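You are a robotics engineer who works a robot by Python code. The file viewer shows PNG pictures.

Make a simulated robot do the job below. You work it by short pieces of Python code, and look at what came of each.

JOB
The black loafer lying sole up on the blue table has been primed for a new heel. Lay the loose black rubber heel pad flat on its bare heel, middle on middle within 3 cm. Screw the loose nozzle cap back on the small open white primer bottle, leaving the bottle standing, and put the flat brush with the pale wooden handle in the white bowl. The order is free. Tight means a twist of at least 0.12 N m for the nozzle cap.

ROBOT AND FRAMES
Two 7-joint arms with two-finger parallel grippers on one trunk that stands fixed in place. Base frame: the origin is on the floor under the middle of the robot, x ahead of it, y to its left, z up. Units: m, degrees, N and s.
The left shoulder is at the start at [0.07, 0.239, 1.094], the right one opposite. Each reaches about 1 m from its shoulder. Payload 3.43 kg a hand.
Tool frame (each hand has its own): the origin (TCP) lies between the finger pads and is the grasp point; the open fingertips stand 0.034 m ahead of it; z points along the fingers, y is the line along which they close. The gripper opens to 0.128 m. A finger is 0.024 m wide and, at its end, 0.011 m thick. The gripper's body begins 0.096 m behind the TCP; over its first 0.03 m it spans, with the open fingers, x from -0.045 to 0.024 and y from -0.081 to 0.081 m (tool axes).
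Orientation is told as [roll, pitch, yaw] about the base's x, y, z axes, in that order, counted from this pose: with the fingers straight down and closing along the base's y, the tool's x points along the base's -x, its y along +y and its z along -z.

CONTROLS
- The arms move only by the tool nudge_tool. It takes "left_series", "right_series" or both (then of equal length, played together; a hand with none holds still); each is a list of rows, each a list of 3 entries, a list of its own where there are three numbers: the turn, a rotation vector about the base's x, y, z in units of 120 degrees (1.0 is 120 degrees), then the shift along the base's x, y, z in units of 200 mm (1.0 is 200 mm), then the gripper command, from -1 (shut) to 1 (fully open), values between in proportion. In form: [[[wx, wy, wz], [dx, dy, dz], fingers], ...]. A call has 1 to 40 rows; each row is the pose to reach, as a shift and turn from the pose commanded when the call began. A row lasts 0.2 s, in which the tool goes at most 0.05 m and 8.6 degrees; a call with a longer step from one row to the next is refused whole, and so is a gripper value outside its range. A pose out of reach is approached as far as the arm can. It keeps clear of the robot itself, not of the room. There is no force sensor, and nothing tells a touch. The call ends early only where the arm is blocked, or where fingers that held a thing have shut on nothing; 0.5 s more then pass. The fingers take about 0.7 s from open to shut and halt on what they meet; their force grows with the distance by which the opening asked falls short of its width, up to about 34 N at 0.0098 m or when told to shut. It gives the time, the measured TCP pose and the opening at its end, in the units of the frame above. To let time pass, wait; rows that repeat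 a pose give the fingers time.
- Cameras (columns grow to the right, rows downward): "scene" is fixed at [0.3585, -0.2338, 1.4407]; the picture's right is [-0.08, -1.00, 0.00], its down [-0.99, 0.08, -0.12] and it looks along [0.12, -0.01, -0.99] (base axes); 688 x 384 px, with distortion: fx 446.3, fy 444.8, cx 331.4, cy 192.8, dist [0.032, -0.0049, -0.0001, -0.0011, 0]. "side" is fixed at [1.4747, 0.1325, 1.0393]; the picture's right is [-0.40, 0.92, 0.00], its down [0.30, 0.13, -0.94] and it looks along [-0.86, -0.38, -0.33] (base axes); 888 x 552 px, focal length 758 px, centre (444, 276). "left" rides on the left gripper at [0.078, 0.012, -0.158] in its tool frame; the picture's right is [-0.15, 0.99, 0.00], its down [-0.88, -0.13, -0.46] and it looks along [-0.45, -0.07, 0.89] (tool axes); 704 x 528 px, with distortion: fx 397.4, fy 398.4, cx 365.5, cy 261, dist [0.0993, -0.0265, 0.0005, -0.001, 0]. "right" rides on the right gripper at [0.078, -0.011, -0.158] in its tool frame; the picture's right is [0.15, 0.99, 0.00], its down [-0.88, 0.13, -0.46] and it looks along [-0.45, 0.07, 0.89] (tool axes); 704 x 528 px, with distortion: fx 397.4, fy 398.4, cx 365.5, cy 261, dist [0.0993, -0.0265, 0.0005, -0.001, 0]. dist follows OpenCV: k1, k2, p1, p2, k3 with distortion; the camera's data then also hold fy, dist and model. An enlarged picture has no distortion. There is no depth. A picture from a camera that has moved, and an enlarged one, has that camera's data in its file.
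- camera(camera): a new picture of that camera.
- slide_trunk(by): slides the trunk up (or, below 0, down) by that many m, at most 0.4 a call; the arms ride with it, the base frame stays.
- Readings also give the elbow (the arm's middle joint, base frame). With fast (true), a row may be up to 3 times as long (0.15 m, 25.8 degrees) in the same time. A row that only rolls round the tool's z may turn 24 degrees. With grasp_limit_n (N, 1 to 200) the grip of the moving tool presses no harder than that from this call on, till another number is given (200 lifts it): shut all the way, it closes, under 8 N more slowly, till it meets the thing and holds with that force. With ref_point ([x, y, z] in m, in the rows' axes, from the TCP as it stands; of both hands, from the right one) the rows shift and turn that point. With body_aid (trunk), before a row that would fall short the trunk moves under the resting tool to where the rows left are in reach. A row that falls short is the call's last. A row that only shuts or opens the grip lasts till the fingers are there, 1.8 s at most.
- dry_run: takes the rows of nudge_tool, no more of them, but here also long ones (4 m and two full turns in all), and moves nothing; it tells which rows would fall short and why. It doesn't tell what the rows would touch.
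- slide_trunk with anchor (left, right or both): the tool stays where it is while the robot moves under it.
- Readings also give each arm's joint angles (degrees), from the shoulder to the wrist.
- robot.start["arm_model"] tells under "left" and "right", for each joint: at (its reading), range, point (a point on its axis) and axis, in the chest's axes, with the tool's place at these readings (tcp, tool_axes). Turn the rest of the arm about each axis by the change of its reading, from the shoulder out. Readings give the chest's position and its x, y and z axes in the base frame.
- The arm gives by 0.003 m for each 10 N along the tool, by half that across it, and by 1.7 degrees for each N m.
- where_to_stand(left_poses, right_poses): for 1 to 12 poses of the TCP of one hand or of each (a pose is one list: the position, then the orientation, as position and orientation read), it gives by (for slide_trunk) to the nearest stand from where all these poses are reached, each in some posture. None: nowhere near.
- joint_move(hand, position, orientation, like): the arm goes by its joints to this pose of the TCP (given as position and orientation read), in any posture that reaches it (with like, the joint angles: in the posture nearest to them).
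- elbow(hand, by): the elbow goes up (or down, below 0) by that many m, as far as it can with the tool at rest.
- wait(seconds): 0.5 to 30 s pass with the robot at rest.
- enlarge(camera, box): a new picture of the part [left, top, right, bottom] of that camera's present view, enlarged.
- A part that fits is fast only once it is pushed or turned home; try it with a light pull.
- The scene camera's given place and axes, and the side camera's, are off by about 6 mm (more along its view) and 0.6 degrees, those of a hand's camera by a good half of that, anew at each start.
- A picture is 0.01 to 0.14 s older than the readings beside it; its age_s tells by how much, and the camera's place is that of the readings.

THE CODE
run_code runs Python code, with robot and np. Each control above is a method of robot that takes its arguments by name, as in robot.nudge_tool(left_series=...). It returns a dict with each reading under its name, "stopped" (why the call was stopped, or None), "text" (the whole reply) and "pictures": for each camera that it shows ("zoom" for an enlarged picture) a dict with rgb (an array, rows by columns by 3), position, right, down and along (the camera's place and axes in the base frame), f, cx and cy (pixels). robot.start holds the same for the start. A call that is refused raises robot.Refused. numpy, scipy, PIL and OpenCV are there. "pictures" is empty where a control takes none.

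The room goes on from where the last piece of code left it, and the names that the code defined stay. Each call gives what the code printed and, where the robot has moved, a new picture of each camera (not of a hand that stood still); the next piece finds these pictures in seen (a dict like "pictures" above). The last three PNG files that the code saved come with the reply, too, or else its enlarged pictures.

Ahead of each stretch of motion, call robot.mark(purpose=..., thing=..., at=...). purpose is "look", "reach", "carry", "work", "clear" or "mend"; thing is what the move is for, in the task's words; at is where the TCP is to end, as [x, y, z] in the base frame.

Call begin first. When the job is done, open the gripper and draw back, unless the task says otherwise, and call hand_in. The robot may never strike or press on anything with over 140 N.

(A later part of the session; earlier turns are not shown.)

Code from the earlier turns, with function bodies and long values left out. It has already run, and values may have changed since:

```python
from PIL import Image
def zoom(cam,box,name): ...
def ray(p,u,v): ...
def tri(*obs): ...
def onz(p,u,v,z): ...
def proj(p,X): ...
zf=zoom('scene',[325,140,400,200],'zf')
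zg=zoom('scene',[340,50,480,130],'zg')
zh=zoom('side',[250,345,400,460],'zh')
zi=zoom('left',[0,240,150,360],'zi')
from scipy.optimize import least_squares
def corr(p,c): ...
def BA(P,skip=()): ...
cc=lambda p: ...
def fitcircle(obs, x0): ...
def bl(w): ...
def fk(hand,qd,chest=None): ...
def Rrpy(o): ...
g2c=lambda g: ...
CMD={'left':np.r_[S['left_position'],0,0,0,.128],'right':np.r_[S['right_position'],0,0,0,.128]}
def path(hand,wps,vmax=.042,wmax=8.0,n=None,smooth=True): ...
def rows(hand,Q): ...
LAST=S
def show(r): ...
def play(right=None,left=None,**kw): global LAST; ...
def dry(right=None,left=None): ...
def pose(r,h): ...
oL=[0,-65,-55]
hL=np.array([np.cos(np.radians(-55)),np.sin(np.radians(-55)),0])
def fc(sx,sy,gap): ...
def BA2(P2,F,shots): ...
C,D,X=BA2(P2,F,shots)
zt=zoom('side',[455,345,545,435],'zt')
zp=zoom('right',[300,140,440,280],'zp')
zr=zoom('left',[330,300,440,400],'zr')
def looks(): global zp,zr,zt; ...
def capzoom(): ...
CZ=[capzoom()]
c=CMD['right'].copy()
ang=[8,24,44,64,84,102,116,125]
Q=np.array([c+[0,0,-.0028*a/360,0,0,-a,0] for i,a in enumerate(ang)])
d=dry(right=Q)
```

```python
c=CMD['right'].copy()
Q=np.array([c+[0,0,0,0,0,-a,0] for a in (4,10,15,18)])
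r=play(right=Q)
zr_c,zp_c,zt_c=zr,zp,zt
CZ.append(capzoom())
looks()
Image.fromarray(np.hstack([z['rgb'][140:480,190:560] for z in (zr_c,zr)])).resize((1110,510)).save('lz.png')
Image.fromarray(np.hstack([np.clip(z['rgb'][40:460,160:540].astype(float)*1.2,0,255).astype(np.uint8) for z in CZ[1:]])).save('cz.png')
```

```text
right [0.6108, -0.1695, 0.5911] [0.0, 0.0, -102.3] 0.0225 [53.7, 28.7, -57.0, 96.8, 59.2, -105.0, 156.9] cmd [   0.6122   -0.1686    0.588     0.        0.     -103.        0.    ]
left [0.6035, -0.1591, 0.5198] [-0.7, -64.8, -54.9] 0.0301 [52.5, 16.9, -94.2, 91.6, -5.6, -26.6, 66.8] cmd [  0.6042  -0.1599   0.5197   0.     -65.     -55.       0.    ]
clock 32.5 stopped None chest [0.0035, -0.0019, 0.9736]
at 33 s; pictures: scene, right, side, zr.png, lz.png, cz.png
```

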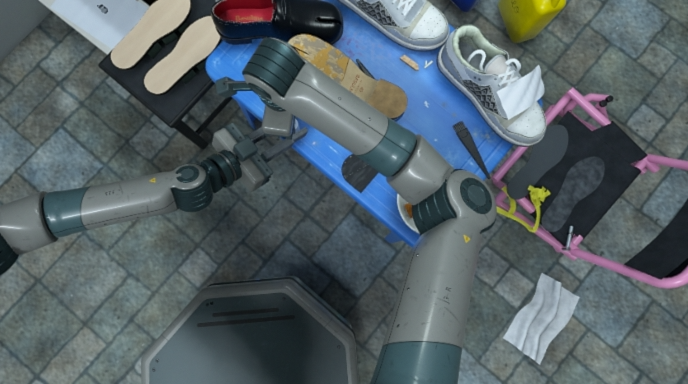

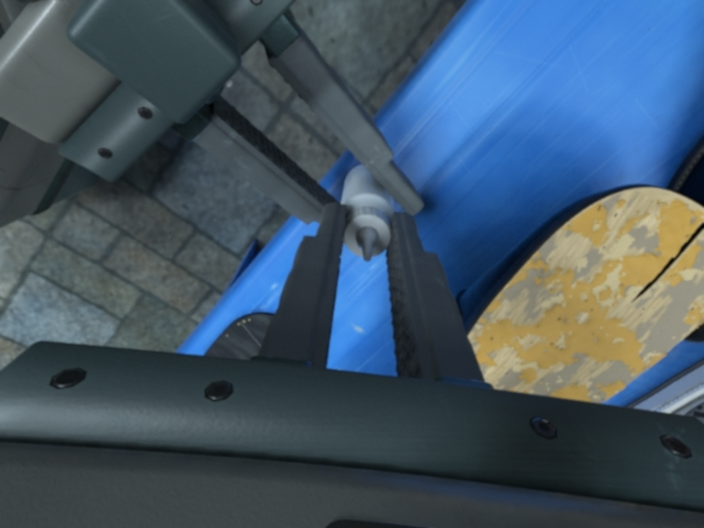

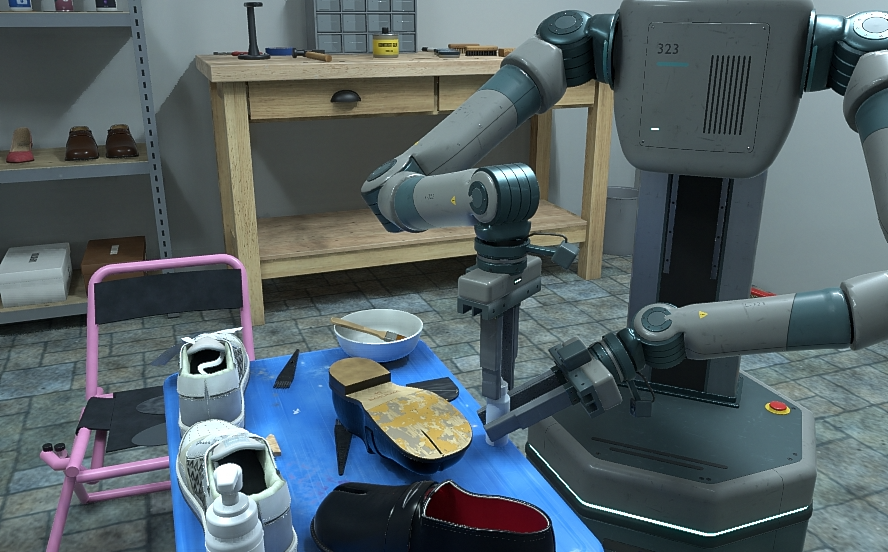

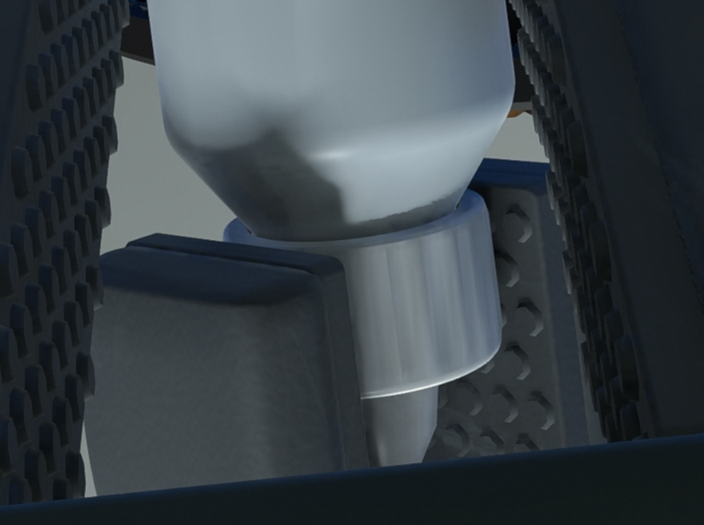

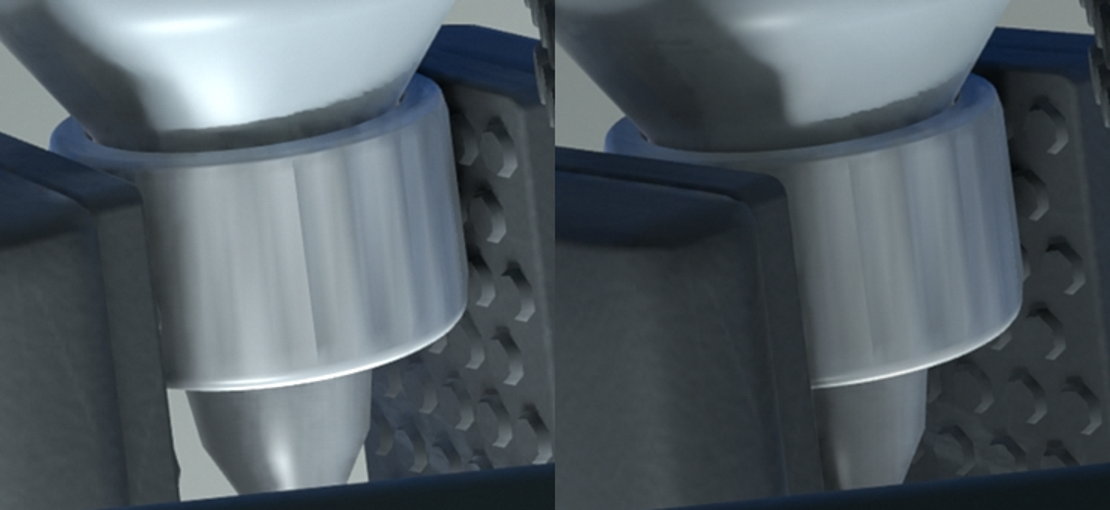

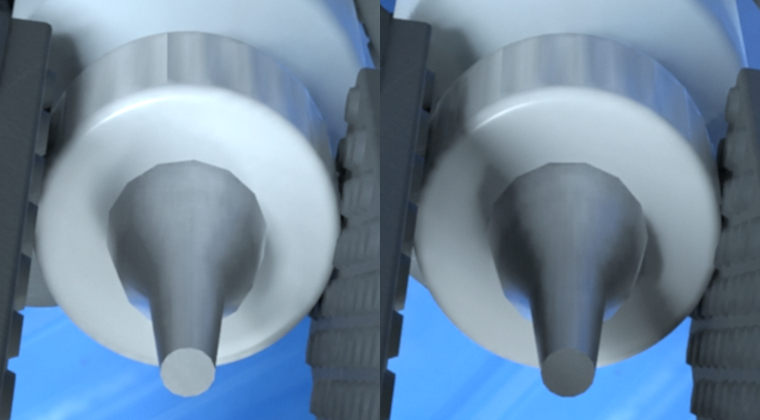

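```python
q=cc(zf)
pad=np.array([onz(q,u,v,.484) for u,v in [(333.5,337),(468.5,179),(392,111),(355,89),(315,82),(275,90),(240,116),(217,155),(210,190),(217,228),(245,268)]])
pm=(pad[0]+pad[1])[:2]/2;e=(pad[1]-pad[0])[:2];e/=np.linalg.norm(e);pa=np.array([-e[1],e[0]])
print(np.c_[(pad[:,:2]-pm)@pa,(pad[:,:2]-pm)@e])
Lp=((pad[:,:2]-pm)@pa).max();PC=pm+pa*Lp/2;hp=np.degrees(np.arctan2(pa[1],pa[0]));print(PC,Lp,hp)
robot.mark(purpose='clear',thing='nozzle cap and primer bottle',at=[.605,-.185,.63])
g=CMD['right'].copy();g[6]=.05
r=play(right=np.array([g]))
c=CMD['right'].copy()
QR=path('right',[[c[0]-.002,c[1]-.006,.618,0,0,-102,.056],[c[0]-.028,c[1]-.05,.632,0,0,-88,.08],[PC[0]+.008,PC[1]+.01,.59,0,0,hp-90-5,.1],[PC[0]+.001,PC[1],.545,0,0,hp-90,.1]],vmax=.03,wmax=7)
N=len(QR)
l0=CMD['left'].copy();l1=l0.copy();l1[6]=.06
keep=CMD['left'].copy();CMD['left']=l1
back=np.r_[l0[:3]-hL*.10+[0,0,.04],oL,.06]
QLb=path('left',[back],n=N-6);CMD['left']=keep
QL=np.vstack([l0,l0,l1,l1,l1,l1,QLb])
print(N,QR,QL)
d=dry(right=QR,left=QL)
if 'every row' in d['text']:
    robot.mark(purpose='reach',thing='black rubber heel pad (left hand draws back from the bottle)',at=[*PC.tolist(),.514])
    r=play(right=QR,left=QL)
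    zt=zoom('side',[390,330,540,460],'zt');zt['cam']='side'
    zp=zoom('right',[220,110,520,330],'zp');zp['cam']='right'
    zr=zoom('left',[100,160,420,380],'zr');zr['cam']='left'
```

```text
[[ 0.     -0.0358]
 [ 0.      0.0358]
 [ 0.035   0.0369]
 [ 0.0496  0.0345]
 [ 0.0616  0.0275]
 [ 0.0702  0.0164]
 [ 0.0735  0.0017]
 [ 0.0707 -0.0138]
 [ 0.0646 -0.0246]
 [ 0.0543 -0.033 ]
 [ 0.0381 -0.0373]]
[ 0.5164 -0.3036] 0.0734684174584523 44.80121805095468
right [0.6105, -0.1677, 0.5889] [-0.1, -0.1, -102.7] 0.0502 [53.7, 28.5, -57.0, 96.5, 59.1, -105.0, 157.2] cmd [   0.6122   -0.1686    0.588     0.        0.     -103.        0.05  ]
left [0.6031, -0.1597, 0.5203] [-0.4, -64.9, -54.6] 0.0301 [52.1, 16.8, -93.9, 91.9, -6.1, -27.4, 66.8] cmd [  0.6042  -0.1599   0.5197   0.     -65.     -55.       0.    ]
clock 33.1 stopped None chest [0.0037, -0.002, 0.9735]
12 [[   0.6119   -0.1697    0.6013    0.        0.     -102.8429    0.0517]
 [   0.607    -0.1812    0.623     0.        0.     -100.3494    0.0606]
 [   0.594    -0.2033    0.6302    0.        0.      -93.4686    0.0731]
 [   0.5817   -0.2221    0.6319    0.        0.      -86.5803    0.0812]
 [   0.5702   -0.2377    0.6299    0.        0.      -79.6919    0.0865]
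 [   0.5591   -0.2517    0.6255    0.        0.      -72.8036    0.091 ]
 [   0.5482   -0.2648    0.6189    0.        0.      -65.9152    0.0948]
 [   0.5375   -0.2773    0.6096    0.        0.      -59.0268    0.0979]
 [   0.5272   -0.2899    0.5957    0.        0.      -52.1385    0.0998]
 [   0.5202   -0.2995    0.5702    0.        0.      -47.2399    0.1   ]
 [   0.5181   -0.3026    0.5523    0.        0.      -45.7248    0.1   ]
 [   0.5174   -0.3036    0.545     0.        0.      -45.1988    0.1   ]] [[  0.6042  -0.1599   0.5197   0.     -65.     -55.       0.    ]
 [  0.6042  -0.1599   0.5197   0.     -65.     -55.       0.    ]
 [  0.6042  -0.1599   0.5197   0.     -65.     -55.       0.06  ]
 [  0.6042  -0.1599   0.5197   0.     -65.     -55.       0.06  ]
 [  0.6042  -0.1599   0.5197   0.     -65.     -55.       0.06  ]
 [  0.6042  -0.1599   0.5197   0.     -65.     -55.       0.06  ]
 [  0.5981  -0.1512   0.5239   0.     -65.     -55.       0.06  ]
 [  0.5859  -0.1337   0.5325   0.     -65.     -55.       0.06  ]
 [  0.5723  -0.1143   0.5419   0.     -65.     -55.       0.06  ]
 [  0.5587  -0.0949   0.5514   0.     -65.     -55.       0.06  ]
 [  0.5503  -0.0829   0.5573   0.     -65.     -55.       0.06  ]
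 [  0.5469  -0.078    0.5597   0.     -65.     -55.       0.06  ]]
every row is in reach
right [0.516, -0.3043, 0.5463] [-0.1, 0.3, -45.5] 0.1003 [48.8, 52.4, -65.1, 112.1, 64.5, -90.2, 99.6] cmd [  0.5174  -0.3036   0.545    0.       0.     -45.1988   0.1   ]
left [0.5464, -0.079, 0.5601] [-0.5, -64.8, -54.4] 0.06 [52.2, 29.8, -94.8, 111.5, -6.8, -34.1, 66.6] cmd [  0.5469  -0.078    0.5597   0.     -65.     -55.       0.06  ]
clock 36.1 stopped None chest [0.0031, -0.0022, 0.974]
at 36 s; pictures: scene, right, left, side, zt.png, zp.png, zr.png
```

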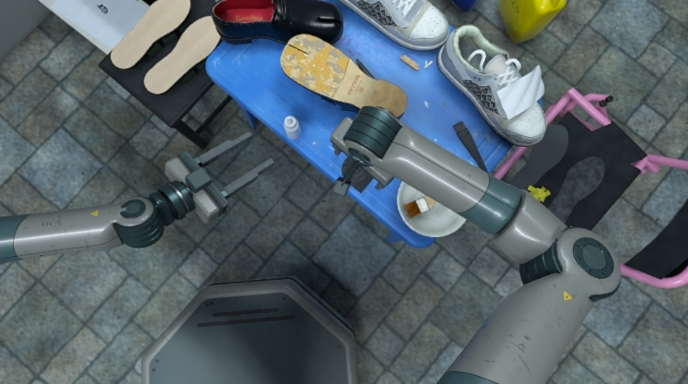

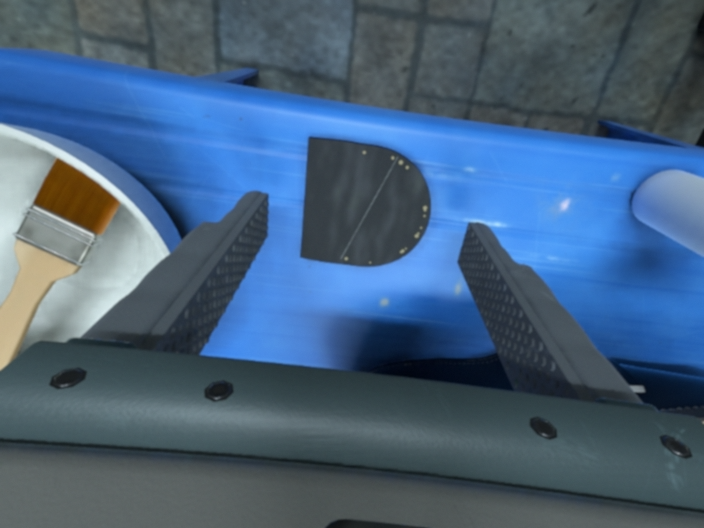

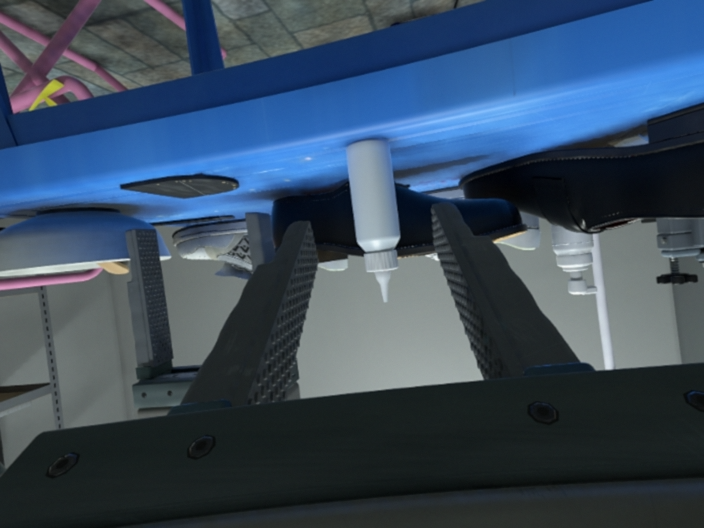

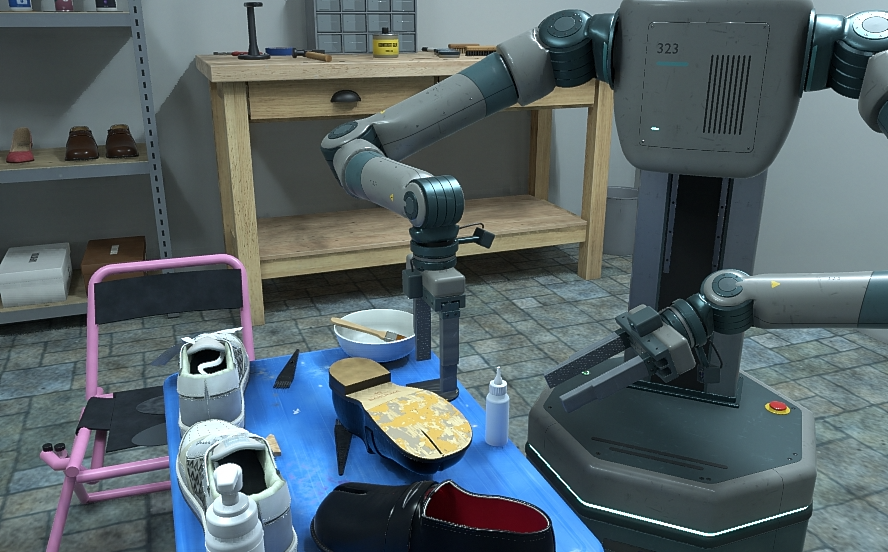

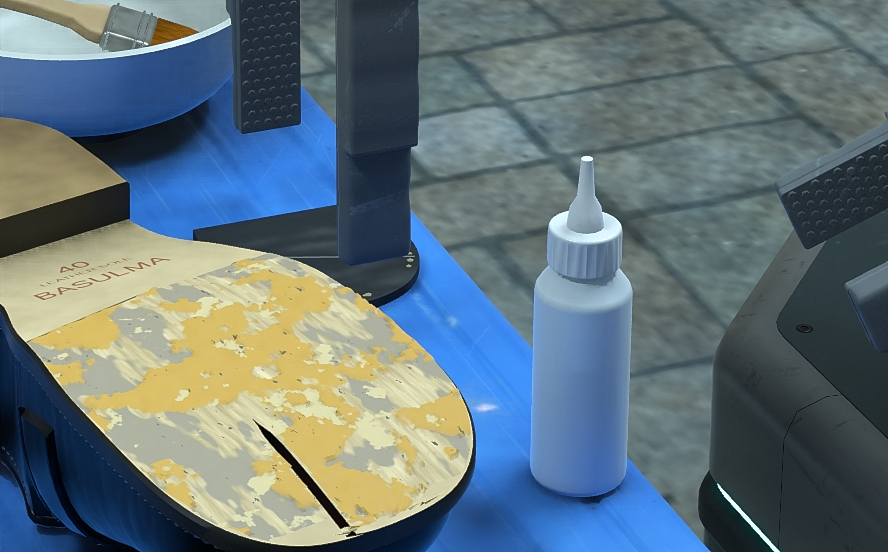

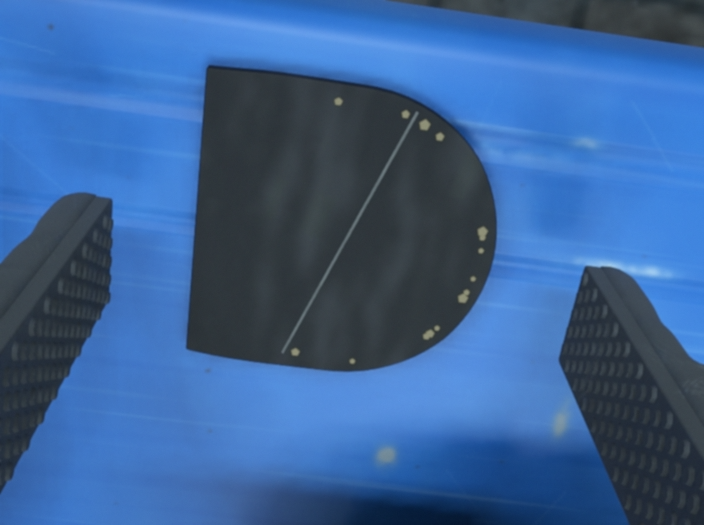

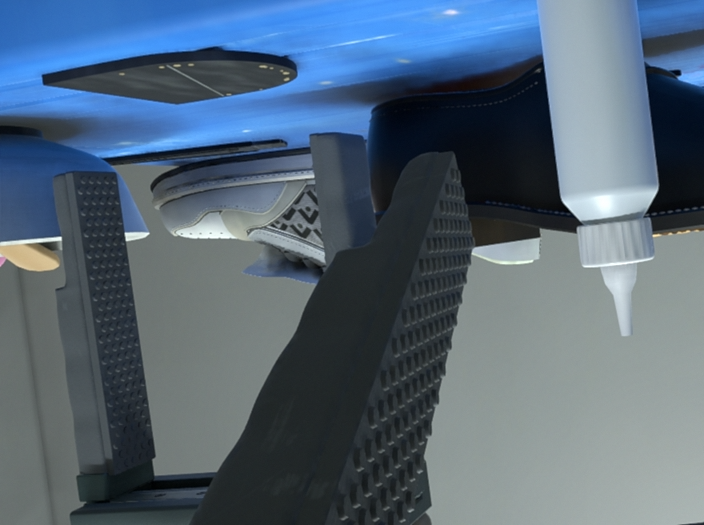

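```python
p,R=pose(LAST,'right')
print([np.round(R.T@(onz(cc(zp),u,v,.4842)-p),4) for u,v in [(207,68),(187,349),(496,240)]])
Q=path('right',[[PC[0]+.0014,PC[1]+.0003,.5128,0,0,hp-90,.092]],vmax=.016)
r=play(right=Q)
zt=zoom('side',[390,340,490,420],'zt');zt['cam']='side'
zr=zoom('left',[110,140,260,250],'zr');zr['cam']='left'
```

```text
[array([ 0.0348, -0.0358,  0.0623]), array([-0.0367, -0.035 ,  0.062 ]), array([0.0044, 0.0378, 0.0621])]
right [0.5159, -0.3023, 0.5142] [-0.1, 0.6, -45.0] 0.0932 [46.4, 51.1, -66.1, 109.2, 62.1, -87.4, 97.9] cmd [  0.5178  -0.3033   0.5128   0.       0.     -45.1988   0.092 ]
left [0.5466, -0.079, 0.5603] [-0.5, -64.8, -54.4] 0.06 [52.2, 29.8, -94.8, 111.5, -6.7, -34.0, 66.6] cmd [  0.5469  -0.078    0.5597   0.     -65.     -55.       0.06  ]
clock 37.1 stopped None chest [0.003, -0.0022, 0.9741]
at 37 s; pictures: scene, right, side, zt.png, zr.png
```

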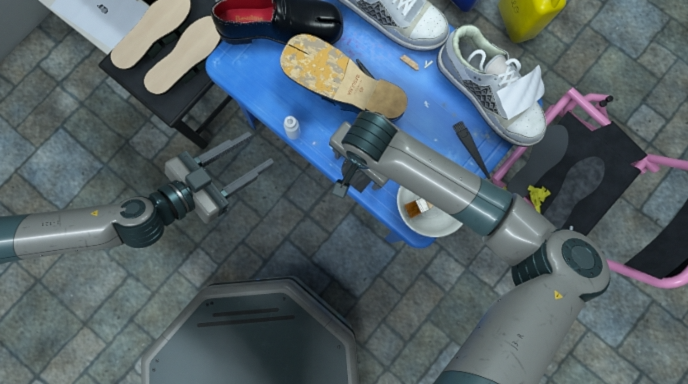

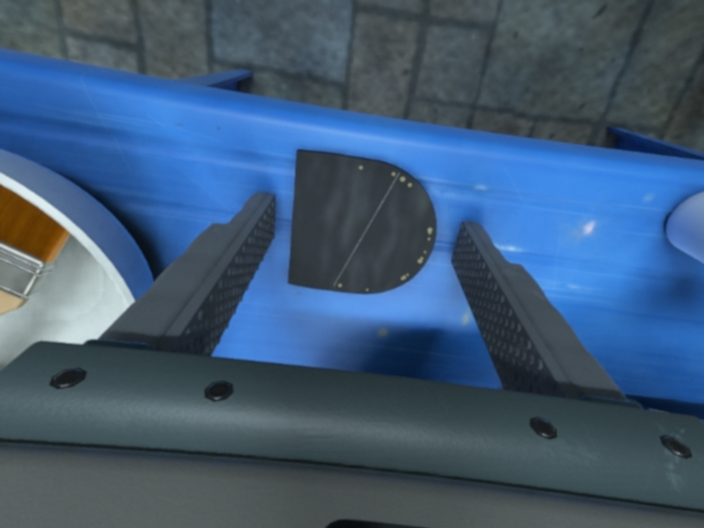

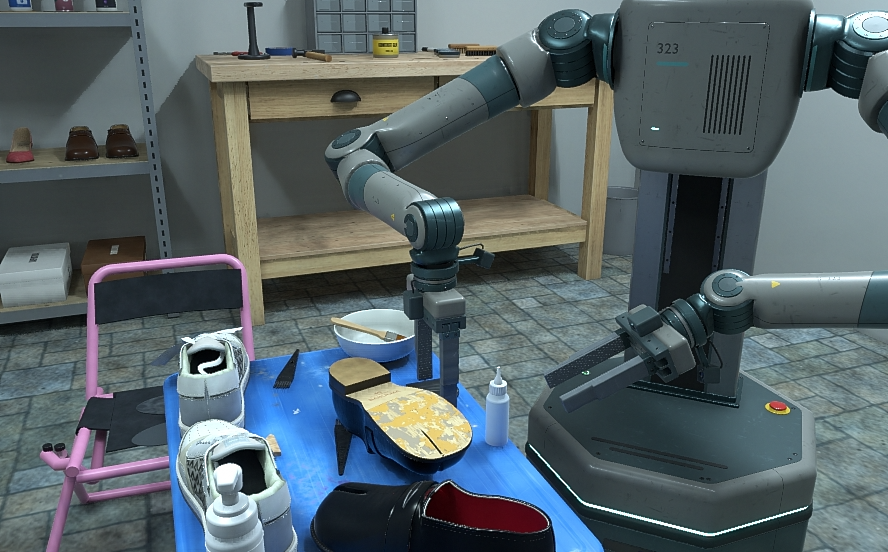

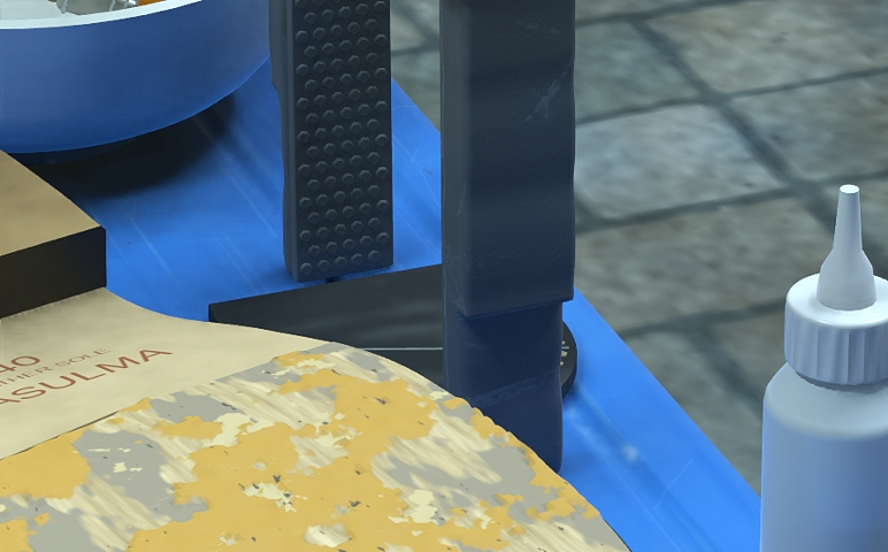

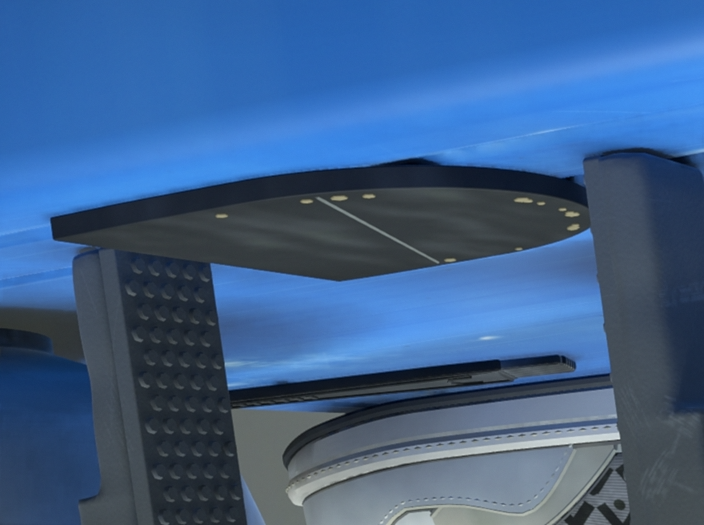

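```python
g0=CMD['right'].copy();g0[2]-=.0006;g0[6]=.084
g=g0.copy();g[6]=0
r=play(right=np.array([g0,g]),grasp_limit_n=12)
zt=zoom('side',[390,340,490,420],'zt');zt['cam']='side'
zr=zoom('left',[110,140,260,250],'zr');zr['cam']='left'
zp=zoom('right',[220,110,520,330],'zp');zp['cam']='right'
zpad0=zp;pose0=pose(LAST,'right')
```

```text
right [0.516, -0.3024, 0.5141] [0.0, 0.1, -44.9] 0.0734 [46.4, 51.1, -66.1, 109.4, 61.6, -87.5, 98.2] cmd [  0.5178  -0.3033   0.5122   0.       0.     -45.1988   0.    ]
left [0.5464, -0.079, 0.5602] [-0.5, -64.8, -54.4] 0.06 [52.2, 29.8, -94.8, 111.5, -6.7, -34.0, 66.6] cmd [  0.5469  -0.078    0.5597   0.     -65.     -55.       0.06  ]
clock 39.2 stopped None chest [0.0041, -0.0013, 0.9732]
at 39 s; pictures: scene, right, side, zt.png, zr.png, zp.png
```

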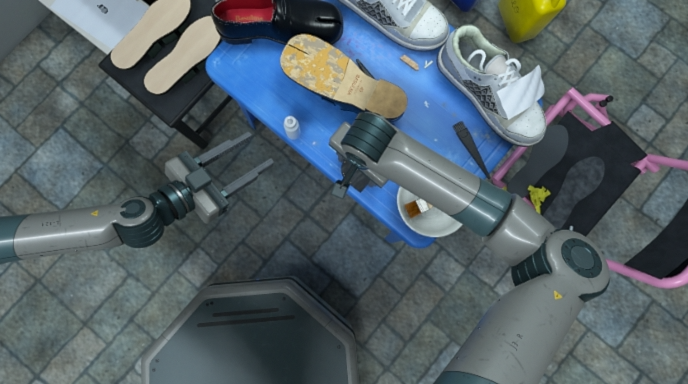

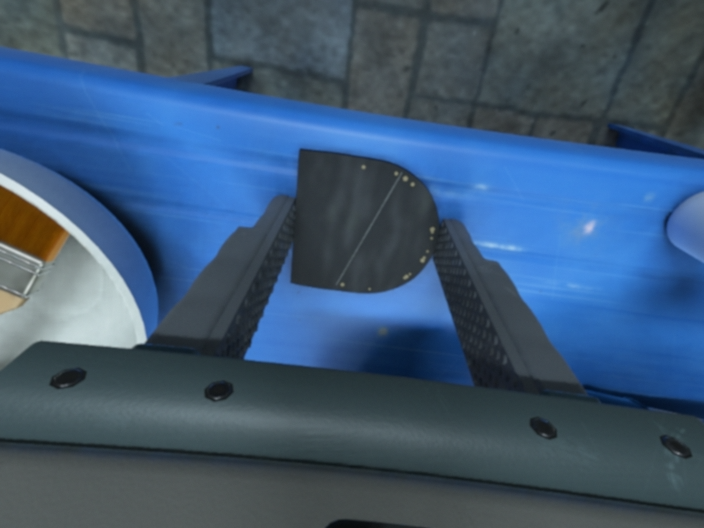

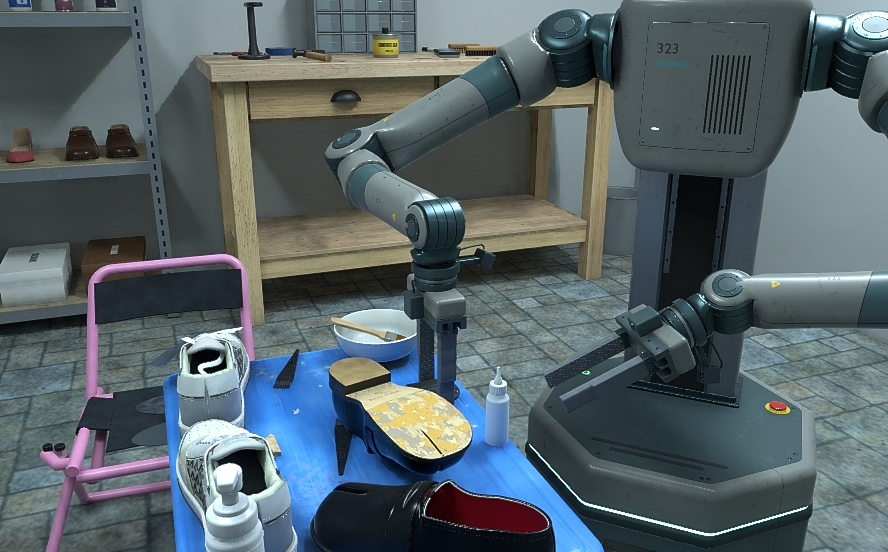

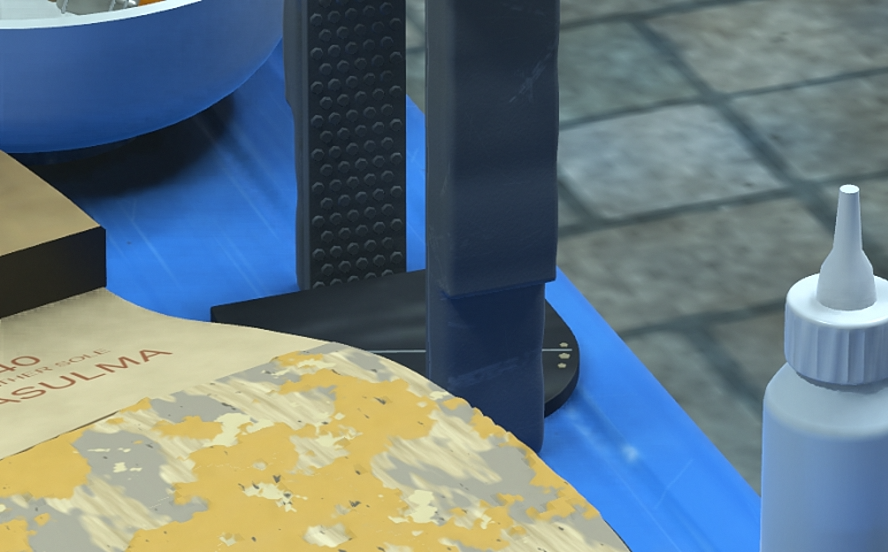

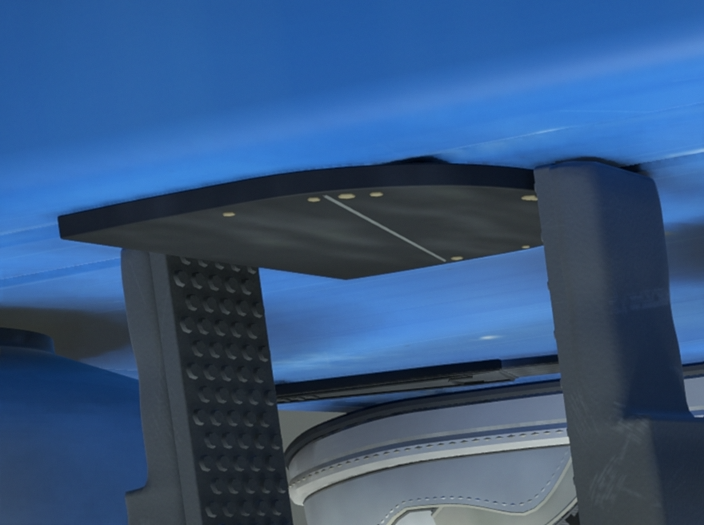

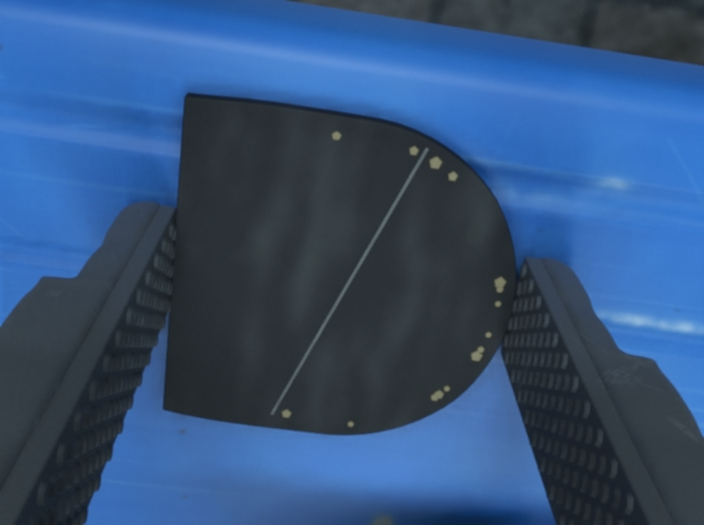

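```python
p,R=pose0
pt=[R.T@(onz(cc(zp),u,v,.4842)-p) for u,v in [(185,98),(163.5,408)]];print(pt)
# heel plane and outline from three views
hN,hF=X['heelNear'],X['heelFar'];hm=(hN+hF)/2;e=(hF-hN)[:2];e/=np.linalg.norm(e);ha=np.array([e[1],-e[0]])
obs=[(zg,[(280,170),(315,197),(331,240),(322,283),(290,315),(250,324),(205,314)]),(zh,[(464,120),(480,90),(530,67),(590,60),(650,67),(700,87)]),(zi,[(300,100),(255,98),(205,112),(175,145),(168,185),(185,235),(235,290)])]
def res(x):
    n=np.r_[-x[0]*ha,1];out=[]
    for pz,pts in obs:
        for u,v in pts:
            o_,d_=ray(cc(pz),u,v);w=o_+d_*((hm-o_)@n)/(d_@n);a=(w-hm)[:2]@ha;b=(w-hm)[:2]@e
            out.append(np.hypot(a-x[1],b-x[2])-x[3])
    return out
s=least_squares(res,[0,.037,0,.037]);print('slope deg',np.degrees(s.x[0]),s.x[1:],np.abs(s.fun).max())
Lh=s.x[1]+s.x[3];HC=np.r_[hm[:2]+ha*Lh/2+e*s.x[2]/2,hm[2]+s.x[0]*Lh/2];hh=np.degrees(np.arctan2(ha[1],ha[0]))%360;print(HC,Lh,hh)
yawH=hh-90
TH=np.r_[HC[:2]+[.0012,0],HC[2]+.0345-.0015]
c=CMD['right'].copy()
Q=path('right',[[c[0],c[1],.535,0,0,c[5],0],[c[0]+.004,c[1]-.004,.60,0,0,c[5]+25,0],[c[0]+.04,c[1]-.024,.635,0,0,c[5]+85,0],[TH[0]-.01,TH[1]+.005,.63,0,0,yawH-14,0],[TH[0],TH[1],TH[2]+.018,0,0,yawH,0]],vmax=.022,wmax=8.3)
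print(Q)
d=dry(right=Q)
if 'every row' in d['text']:
    robot.mark(purpose='carry',thing="heel pad onto the loafer's bare heel",at=TH.tolist())
    r=play(right=Q)
    zt=zoom('side',[305,320,425,420],'zt');zt['cam']='side'
    zs2=zoom('scene',[340,60,440,135],'zs2');zs2['cam']='scene'
    zp=zoom('right',[220,110,520,330],'zp');zp['cam']='right'
```

```text
[array([ 0.0334, -0.0351,  0.03  ]), array([-0.0376, -0.0349,  0.0298])]
slope deg 0.9929866802721923 [0.0382 0.0001 0.0359] 0.0014227084593360084
[ 0.6386 -0.3722  0.5618] 0.07409676533281838 238.84303752265015
[[  0.5178  -0.3033   0.522    0.       0.     -45.1988   0.    ]
 [  0.5178  -0.3034   0.5416   0.       0.     -44.7574   0.    ]
 [  0.5186  -0.3042   0.5634   0.       0.     -39.302    0.    ]
 [  0.5198  -0.3054   0.5827   0.       0.     -31.1217   0.    ]
 [  0.5212  -0.3068   0.5967   0.       0.     -22.8928   0.    ]
 [  0.5234  -0.3086   0.6056   0.       0.     -14.664    0.    ]
 [  0.5269  -0.3108   0.6132   0.       0.      -6.4351   0.    ]
 [  0.5314  -0.3133   0.6199   0.       0.       1.7937   0.    ]
 [  0.5367  -0.3162   0.6255   0.       0.      10.0225   0.    ]
 [  0.5425  -0.3192   0.6299   0.       0.      18.2514   0.    ]
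 [  0.5484  -0.3223   0.633    0.       0.      26.4802   0.    ]
 [  0.5543  -0.3254   0.6347   0.       0.      34.7091   0.    ]
 [  0.5599  -0.3285   0.635    0.       0.      42.9379   0.    ]
 [  0.5656  -0.3317   0.635    0.       0.      51.1667   0.    ]
 [  0.5716  -0.335    0.6349   0.       0.      59.3956   0.    ]
 [  0.5777  -0.3385   0.6347   0.       0.      67.6244   0.    ]
 [  0.584   -0.3421   0.6345   0.       0.      75.8532   0.    ]
 [  0.5905  -0.3457   0.6342   0.       0.      84.0821   0.    ]
 [  0.597   -0.3494   0.6338   0.       0.      92.3109   0.    ]
 [  0.6035  -0.353    0.6333   0.       0.     100.5398   0.    ]
 [  0.6099  -0.3566   0.6327   0.       0.     108.7686   0.    ]
 [  0.6164  -0.3601   0.632    0.       0.     116.9974   0.    ]
 [  0.6227  -0.3635   0.6312   0.       0.     125.2263   0.    ]
 [  0.6288  -0.3667   0.6302   0.       0.     133.4551   0.    ]
 [  0.6347  -0.3697   0.6238   0.       0.     141.6839   0.    ]
 [  0.6384  -0.3715   0.6158   0.       0.     146.7858   0.    ]
 [  0.6398  -0.3722   0.6128   0.       0.     148.843    0.    ]]
every row is in reach
right [0.6391, -0.3716, 0.6118] [-0.2, 0.3, 149.0] 0.0734 [69.2, 50.8, -76.3, 89.8, 76.7, -86.9, -111.2] cmd [  0.6398  -0.3722   0.6128   0.       0.     148.843    0.    ]
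left [0.5466, -0.0791, 0.5601] [-0.5, -64.8, -54.4] 0.06 [52.3, 29.8, -94.8, 111.7, -6.6, -34.2, 66.6] cmd [  0.5469  -0.078    0.5597   0.     -65.     -55.       0.06  ]
clock 45.1 stopped None chest [0.0034, -0.0006, 0.9725]
at 45 s; pictures: scene, right, side, zt.png, zs2.png, zp.png
```

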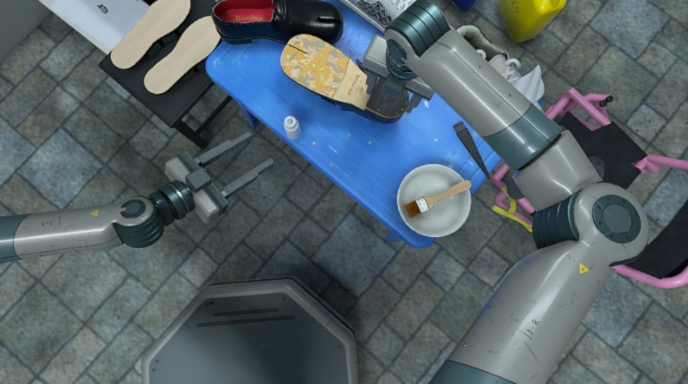

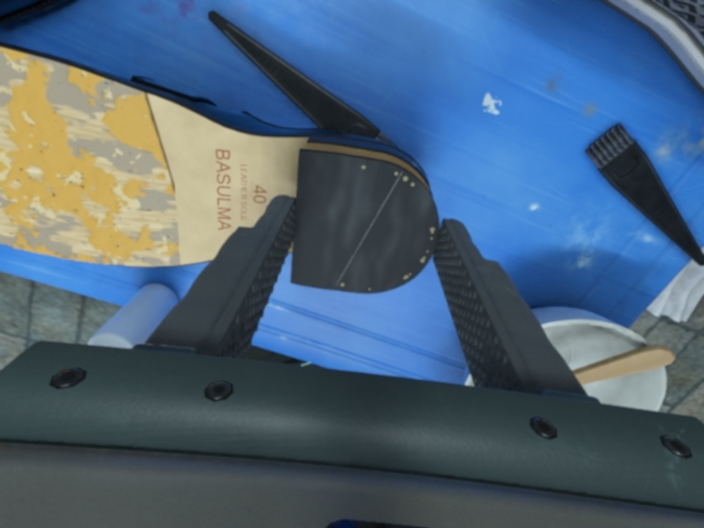

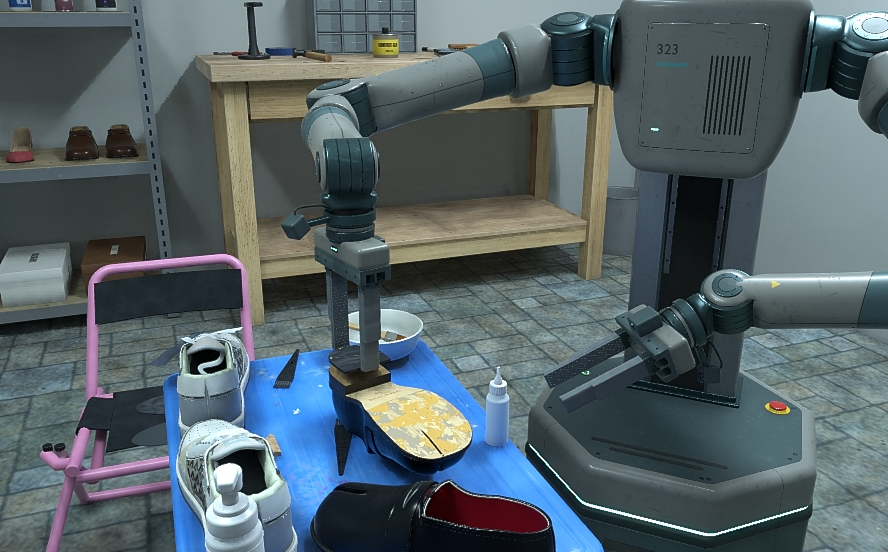

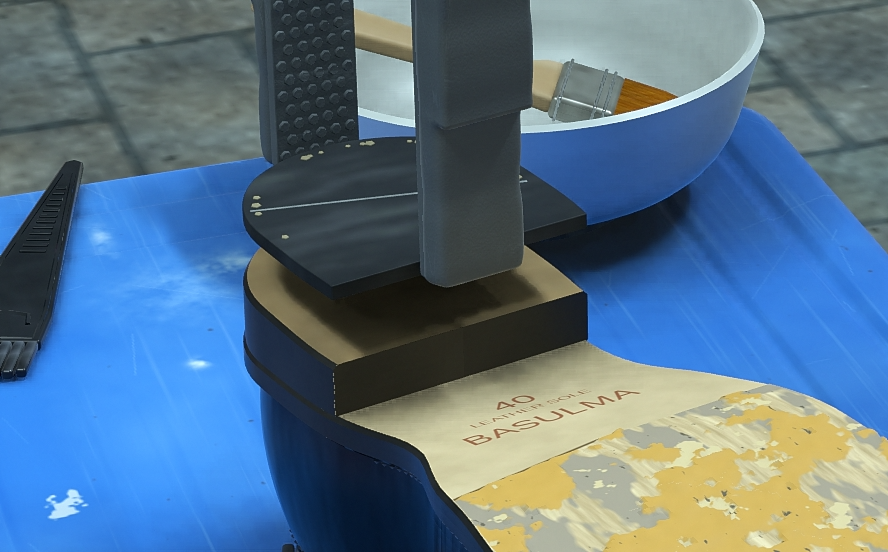

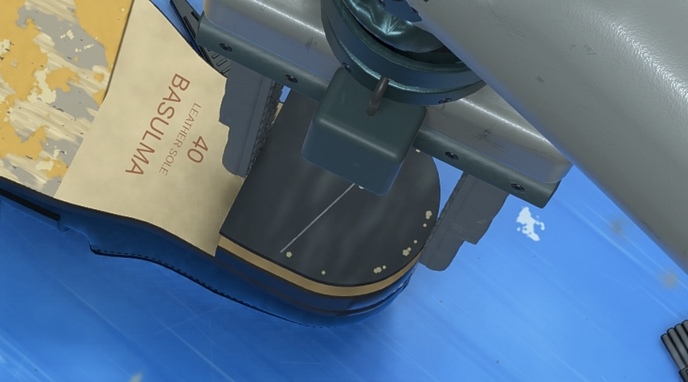

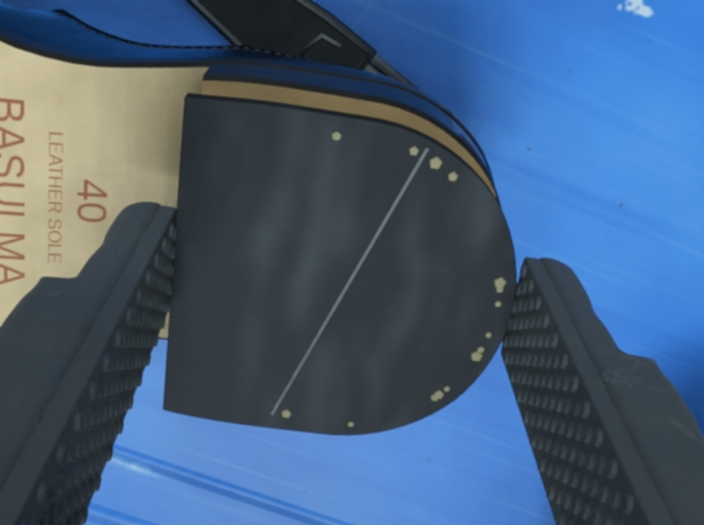

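```python
a,e1=tri((cc(zt),332.5,288),(cc(zp),185,98))
b,e2=tri((cc(zt),586,213),(cc(zp),163.5,408),(cc(zs2),220,232))
hf,e3=tri((cc(zt),335,365),(cc(zp),201,81))
print(a,e1,b,e2,hf,e3,hF,hN)
print(a-hf,a-hF,b-hN)
```

```text
[ 0.6887 -0.3571  0.5831] [0.0009, 0.0009] [ 0.6272 -0.3209  0.5833] [0.0005, 0.0009, 0.0007] [ 0.6883 -0.3572  0.5622] [0.0012, 0.0012] [ 0.6879 -0.3587  0.5611] [ 0.6276 -0.3223  0.5612]
[0.0005 0.0001 0.0209] [0.0009 0.0016 0.022 ] [-0.0004  0.0014  0.0221]
at 45 s; pictures: none, as the robot has not moved
```

```python
c=CMD['right'].copy()
Q=np.array([c+[0,-.001,dz,0,0,0,0] for dz in (-.004,-.010,-.0145,-.0168,-.0175)])
r=play(right=Q)
zt=zoom('side',[305,320,425,420],'zt');zt['cam']='side'
zs2=zoom('scene',[340,60,440,135],'zs2');zs2['cam']='scene'
```

```text
right [0.6387, -0.3722, 0.5975] [-0.2, 0.4, 149.0] 0.0734 [67.9, 50.5, -76.5, 88.9, 75.8, -85.4, -111.6] cmd [  0.6398  -0.3732   0.5953   0.       0.     148.843    0.    ]
left [0.5466, -0.0791, 0.5602] [-0.5, -64.8, -54.4] 0.06 [52.3, 29.8, -94.8, 111.7, -6.6, -34.2, 66.6] cmd [  0.5469  -0.078    0.5597   0.     -65.     -55.       0.06  ]
clock 46.2 stopped None chest [0.0033, -0.0006, 0.9725]
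at 46 s; pictures: scene, right, side, zt.png, zs2.png
```

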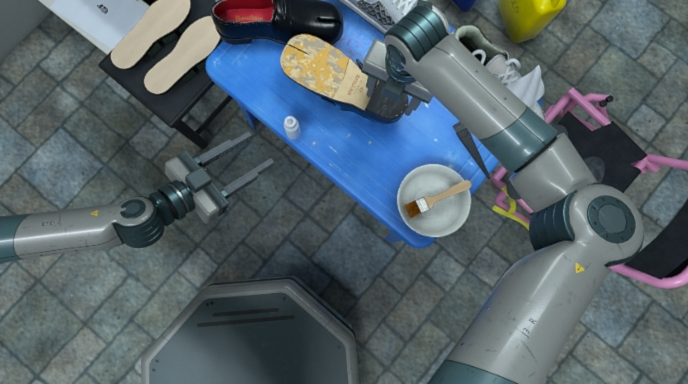

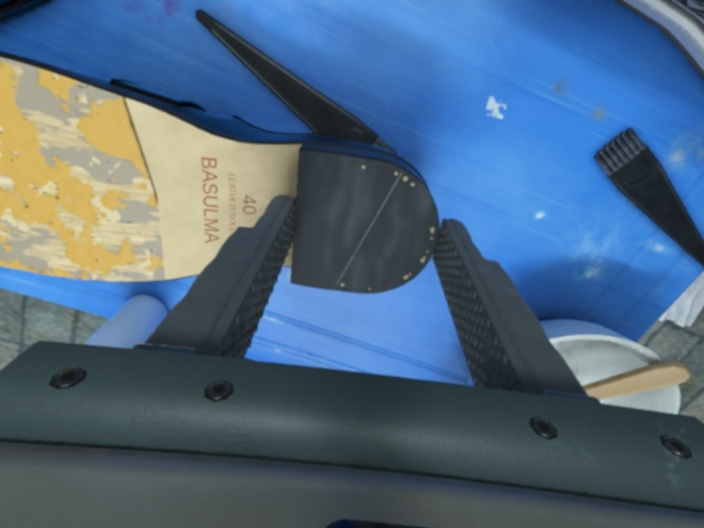

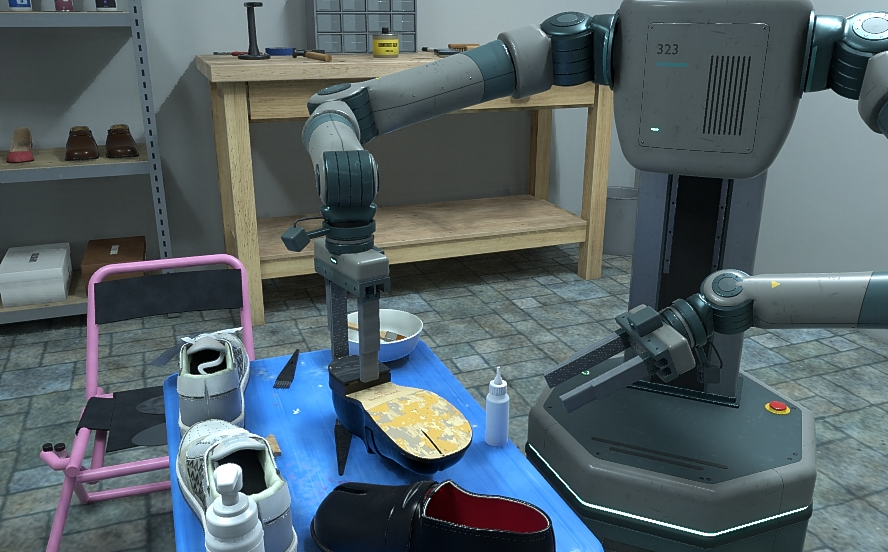

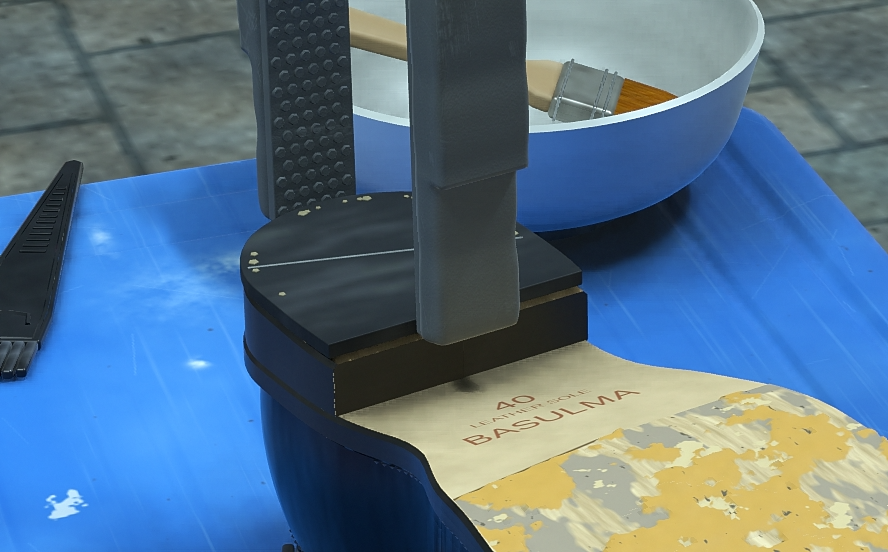

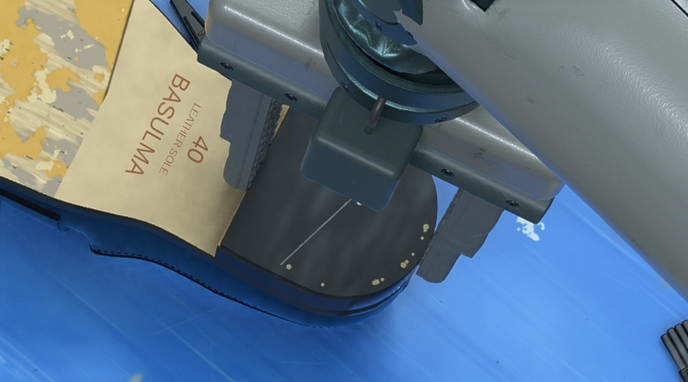

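```python
c=CMD['right'].copy()
c1=c+[0,.0003,-.001,0,0,0,0];g=c1.copy();g[6]=.10
end=[.575,-.42,.72]
robot.mark(purpose='clear',thing='heel pad',at=end)
r=play(right=np.array([c1,g]))
c=CMD['right'].copy()
Q=path('right',[[c[0]-.002,c[1]-.001,.64,0,0,c[5],.11],[*end,0,0,c[5],.128]],vmax=.035)
r=play(right=Q)
zt=zoom('side',[300,295,530,460],'zt');zt['cam']='side'
zs2=zoom('scene',[260,20,490,250],'zs2');zs2['cam']='scene'
zu=zoom('side',[315,345,410,410],'zu');zu['cam']='side'
```

```text
right [0.6393, -0.3717, 0.5958] [-0.1, -0.2, 148.9] 0.0997 [67.8, 50.2, -76.6, 88.3, 76.2, -85.7, -112.0] cmd [  0.6398  -0.3729   0.5943   0.       0.     148.843    0.1   ]
left [0.5466, -0.0791, 0.5602] [-0.5, -64.8, -54.4] 0.06 [52.3, 29.8, -94.8, 111.7, -6.6, -34.2, 66.6] cmd [  0.5469  -0.078    0.5597   0.     -65.     -55.       0.06  ]
clock 47.7 stopped None chest [0.0033, -0.0006, 0.9725]
right [0.574, -0.4209, 0.7232] [-0.3, 0.2, 148.8] 0.1255 [75.8, 62.8, -72.5, 103.2, 84.5, -95.7, -109.7] cmd [  0.575  -0.42    0.72    0.      0.    148.843   0.128]
left [0.5466, -0.079, 0.5601] [-0.5, -64.8, -54.4] 0.06 [52.3, 29.8, -94.8, 111.6, -6.7, -34.0, 66.6] cmd [  0.5469  -0.078    0.5597   0.     -65.     -55.       0.06  ]
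clock 49.6 stopped None chest [0.0041, -0.0011, 0.9742]
at 50 s; pictures: scene, right, side, zt.png, zs2.png, zu.png
```

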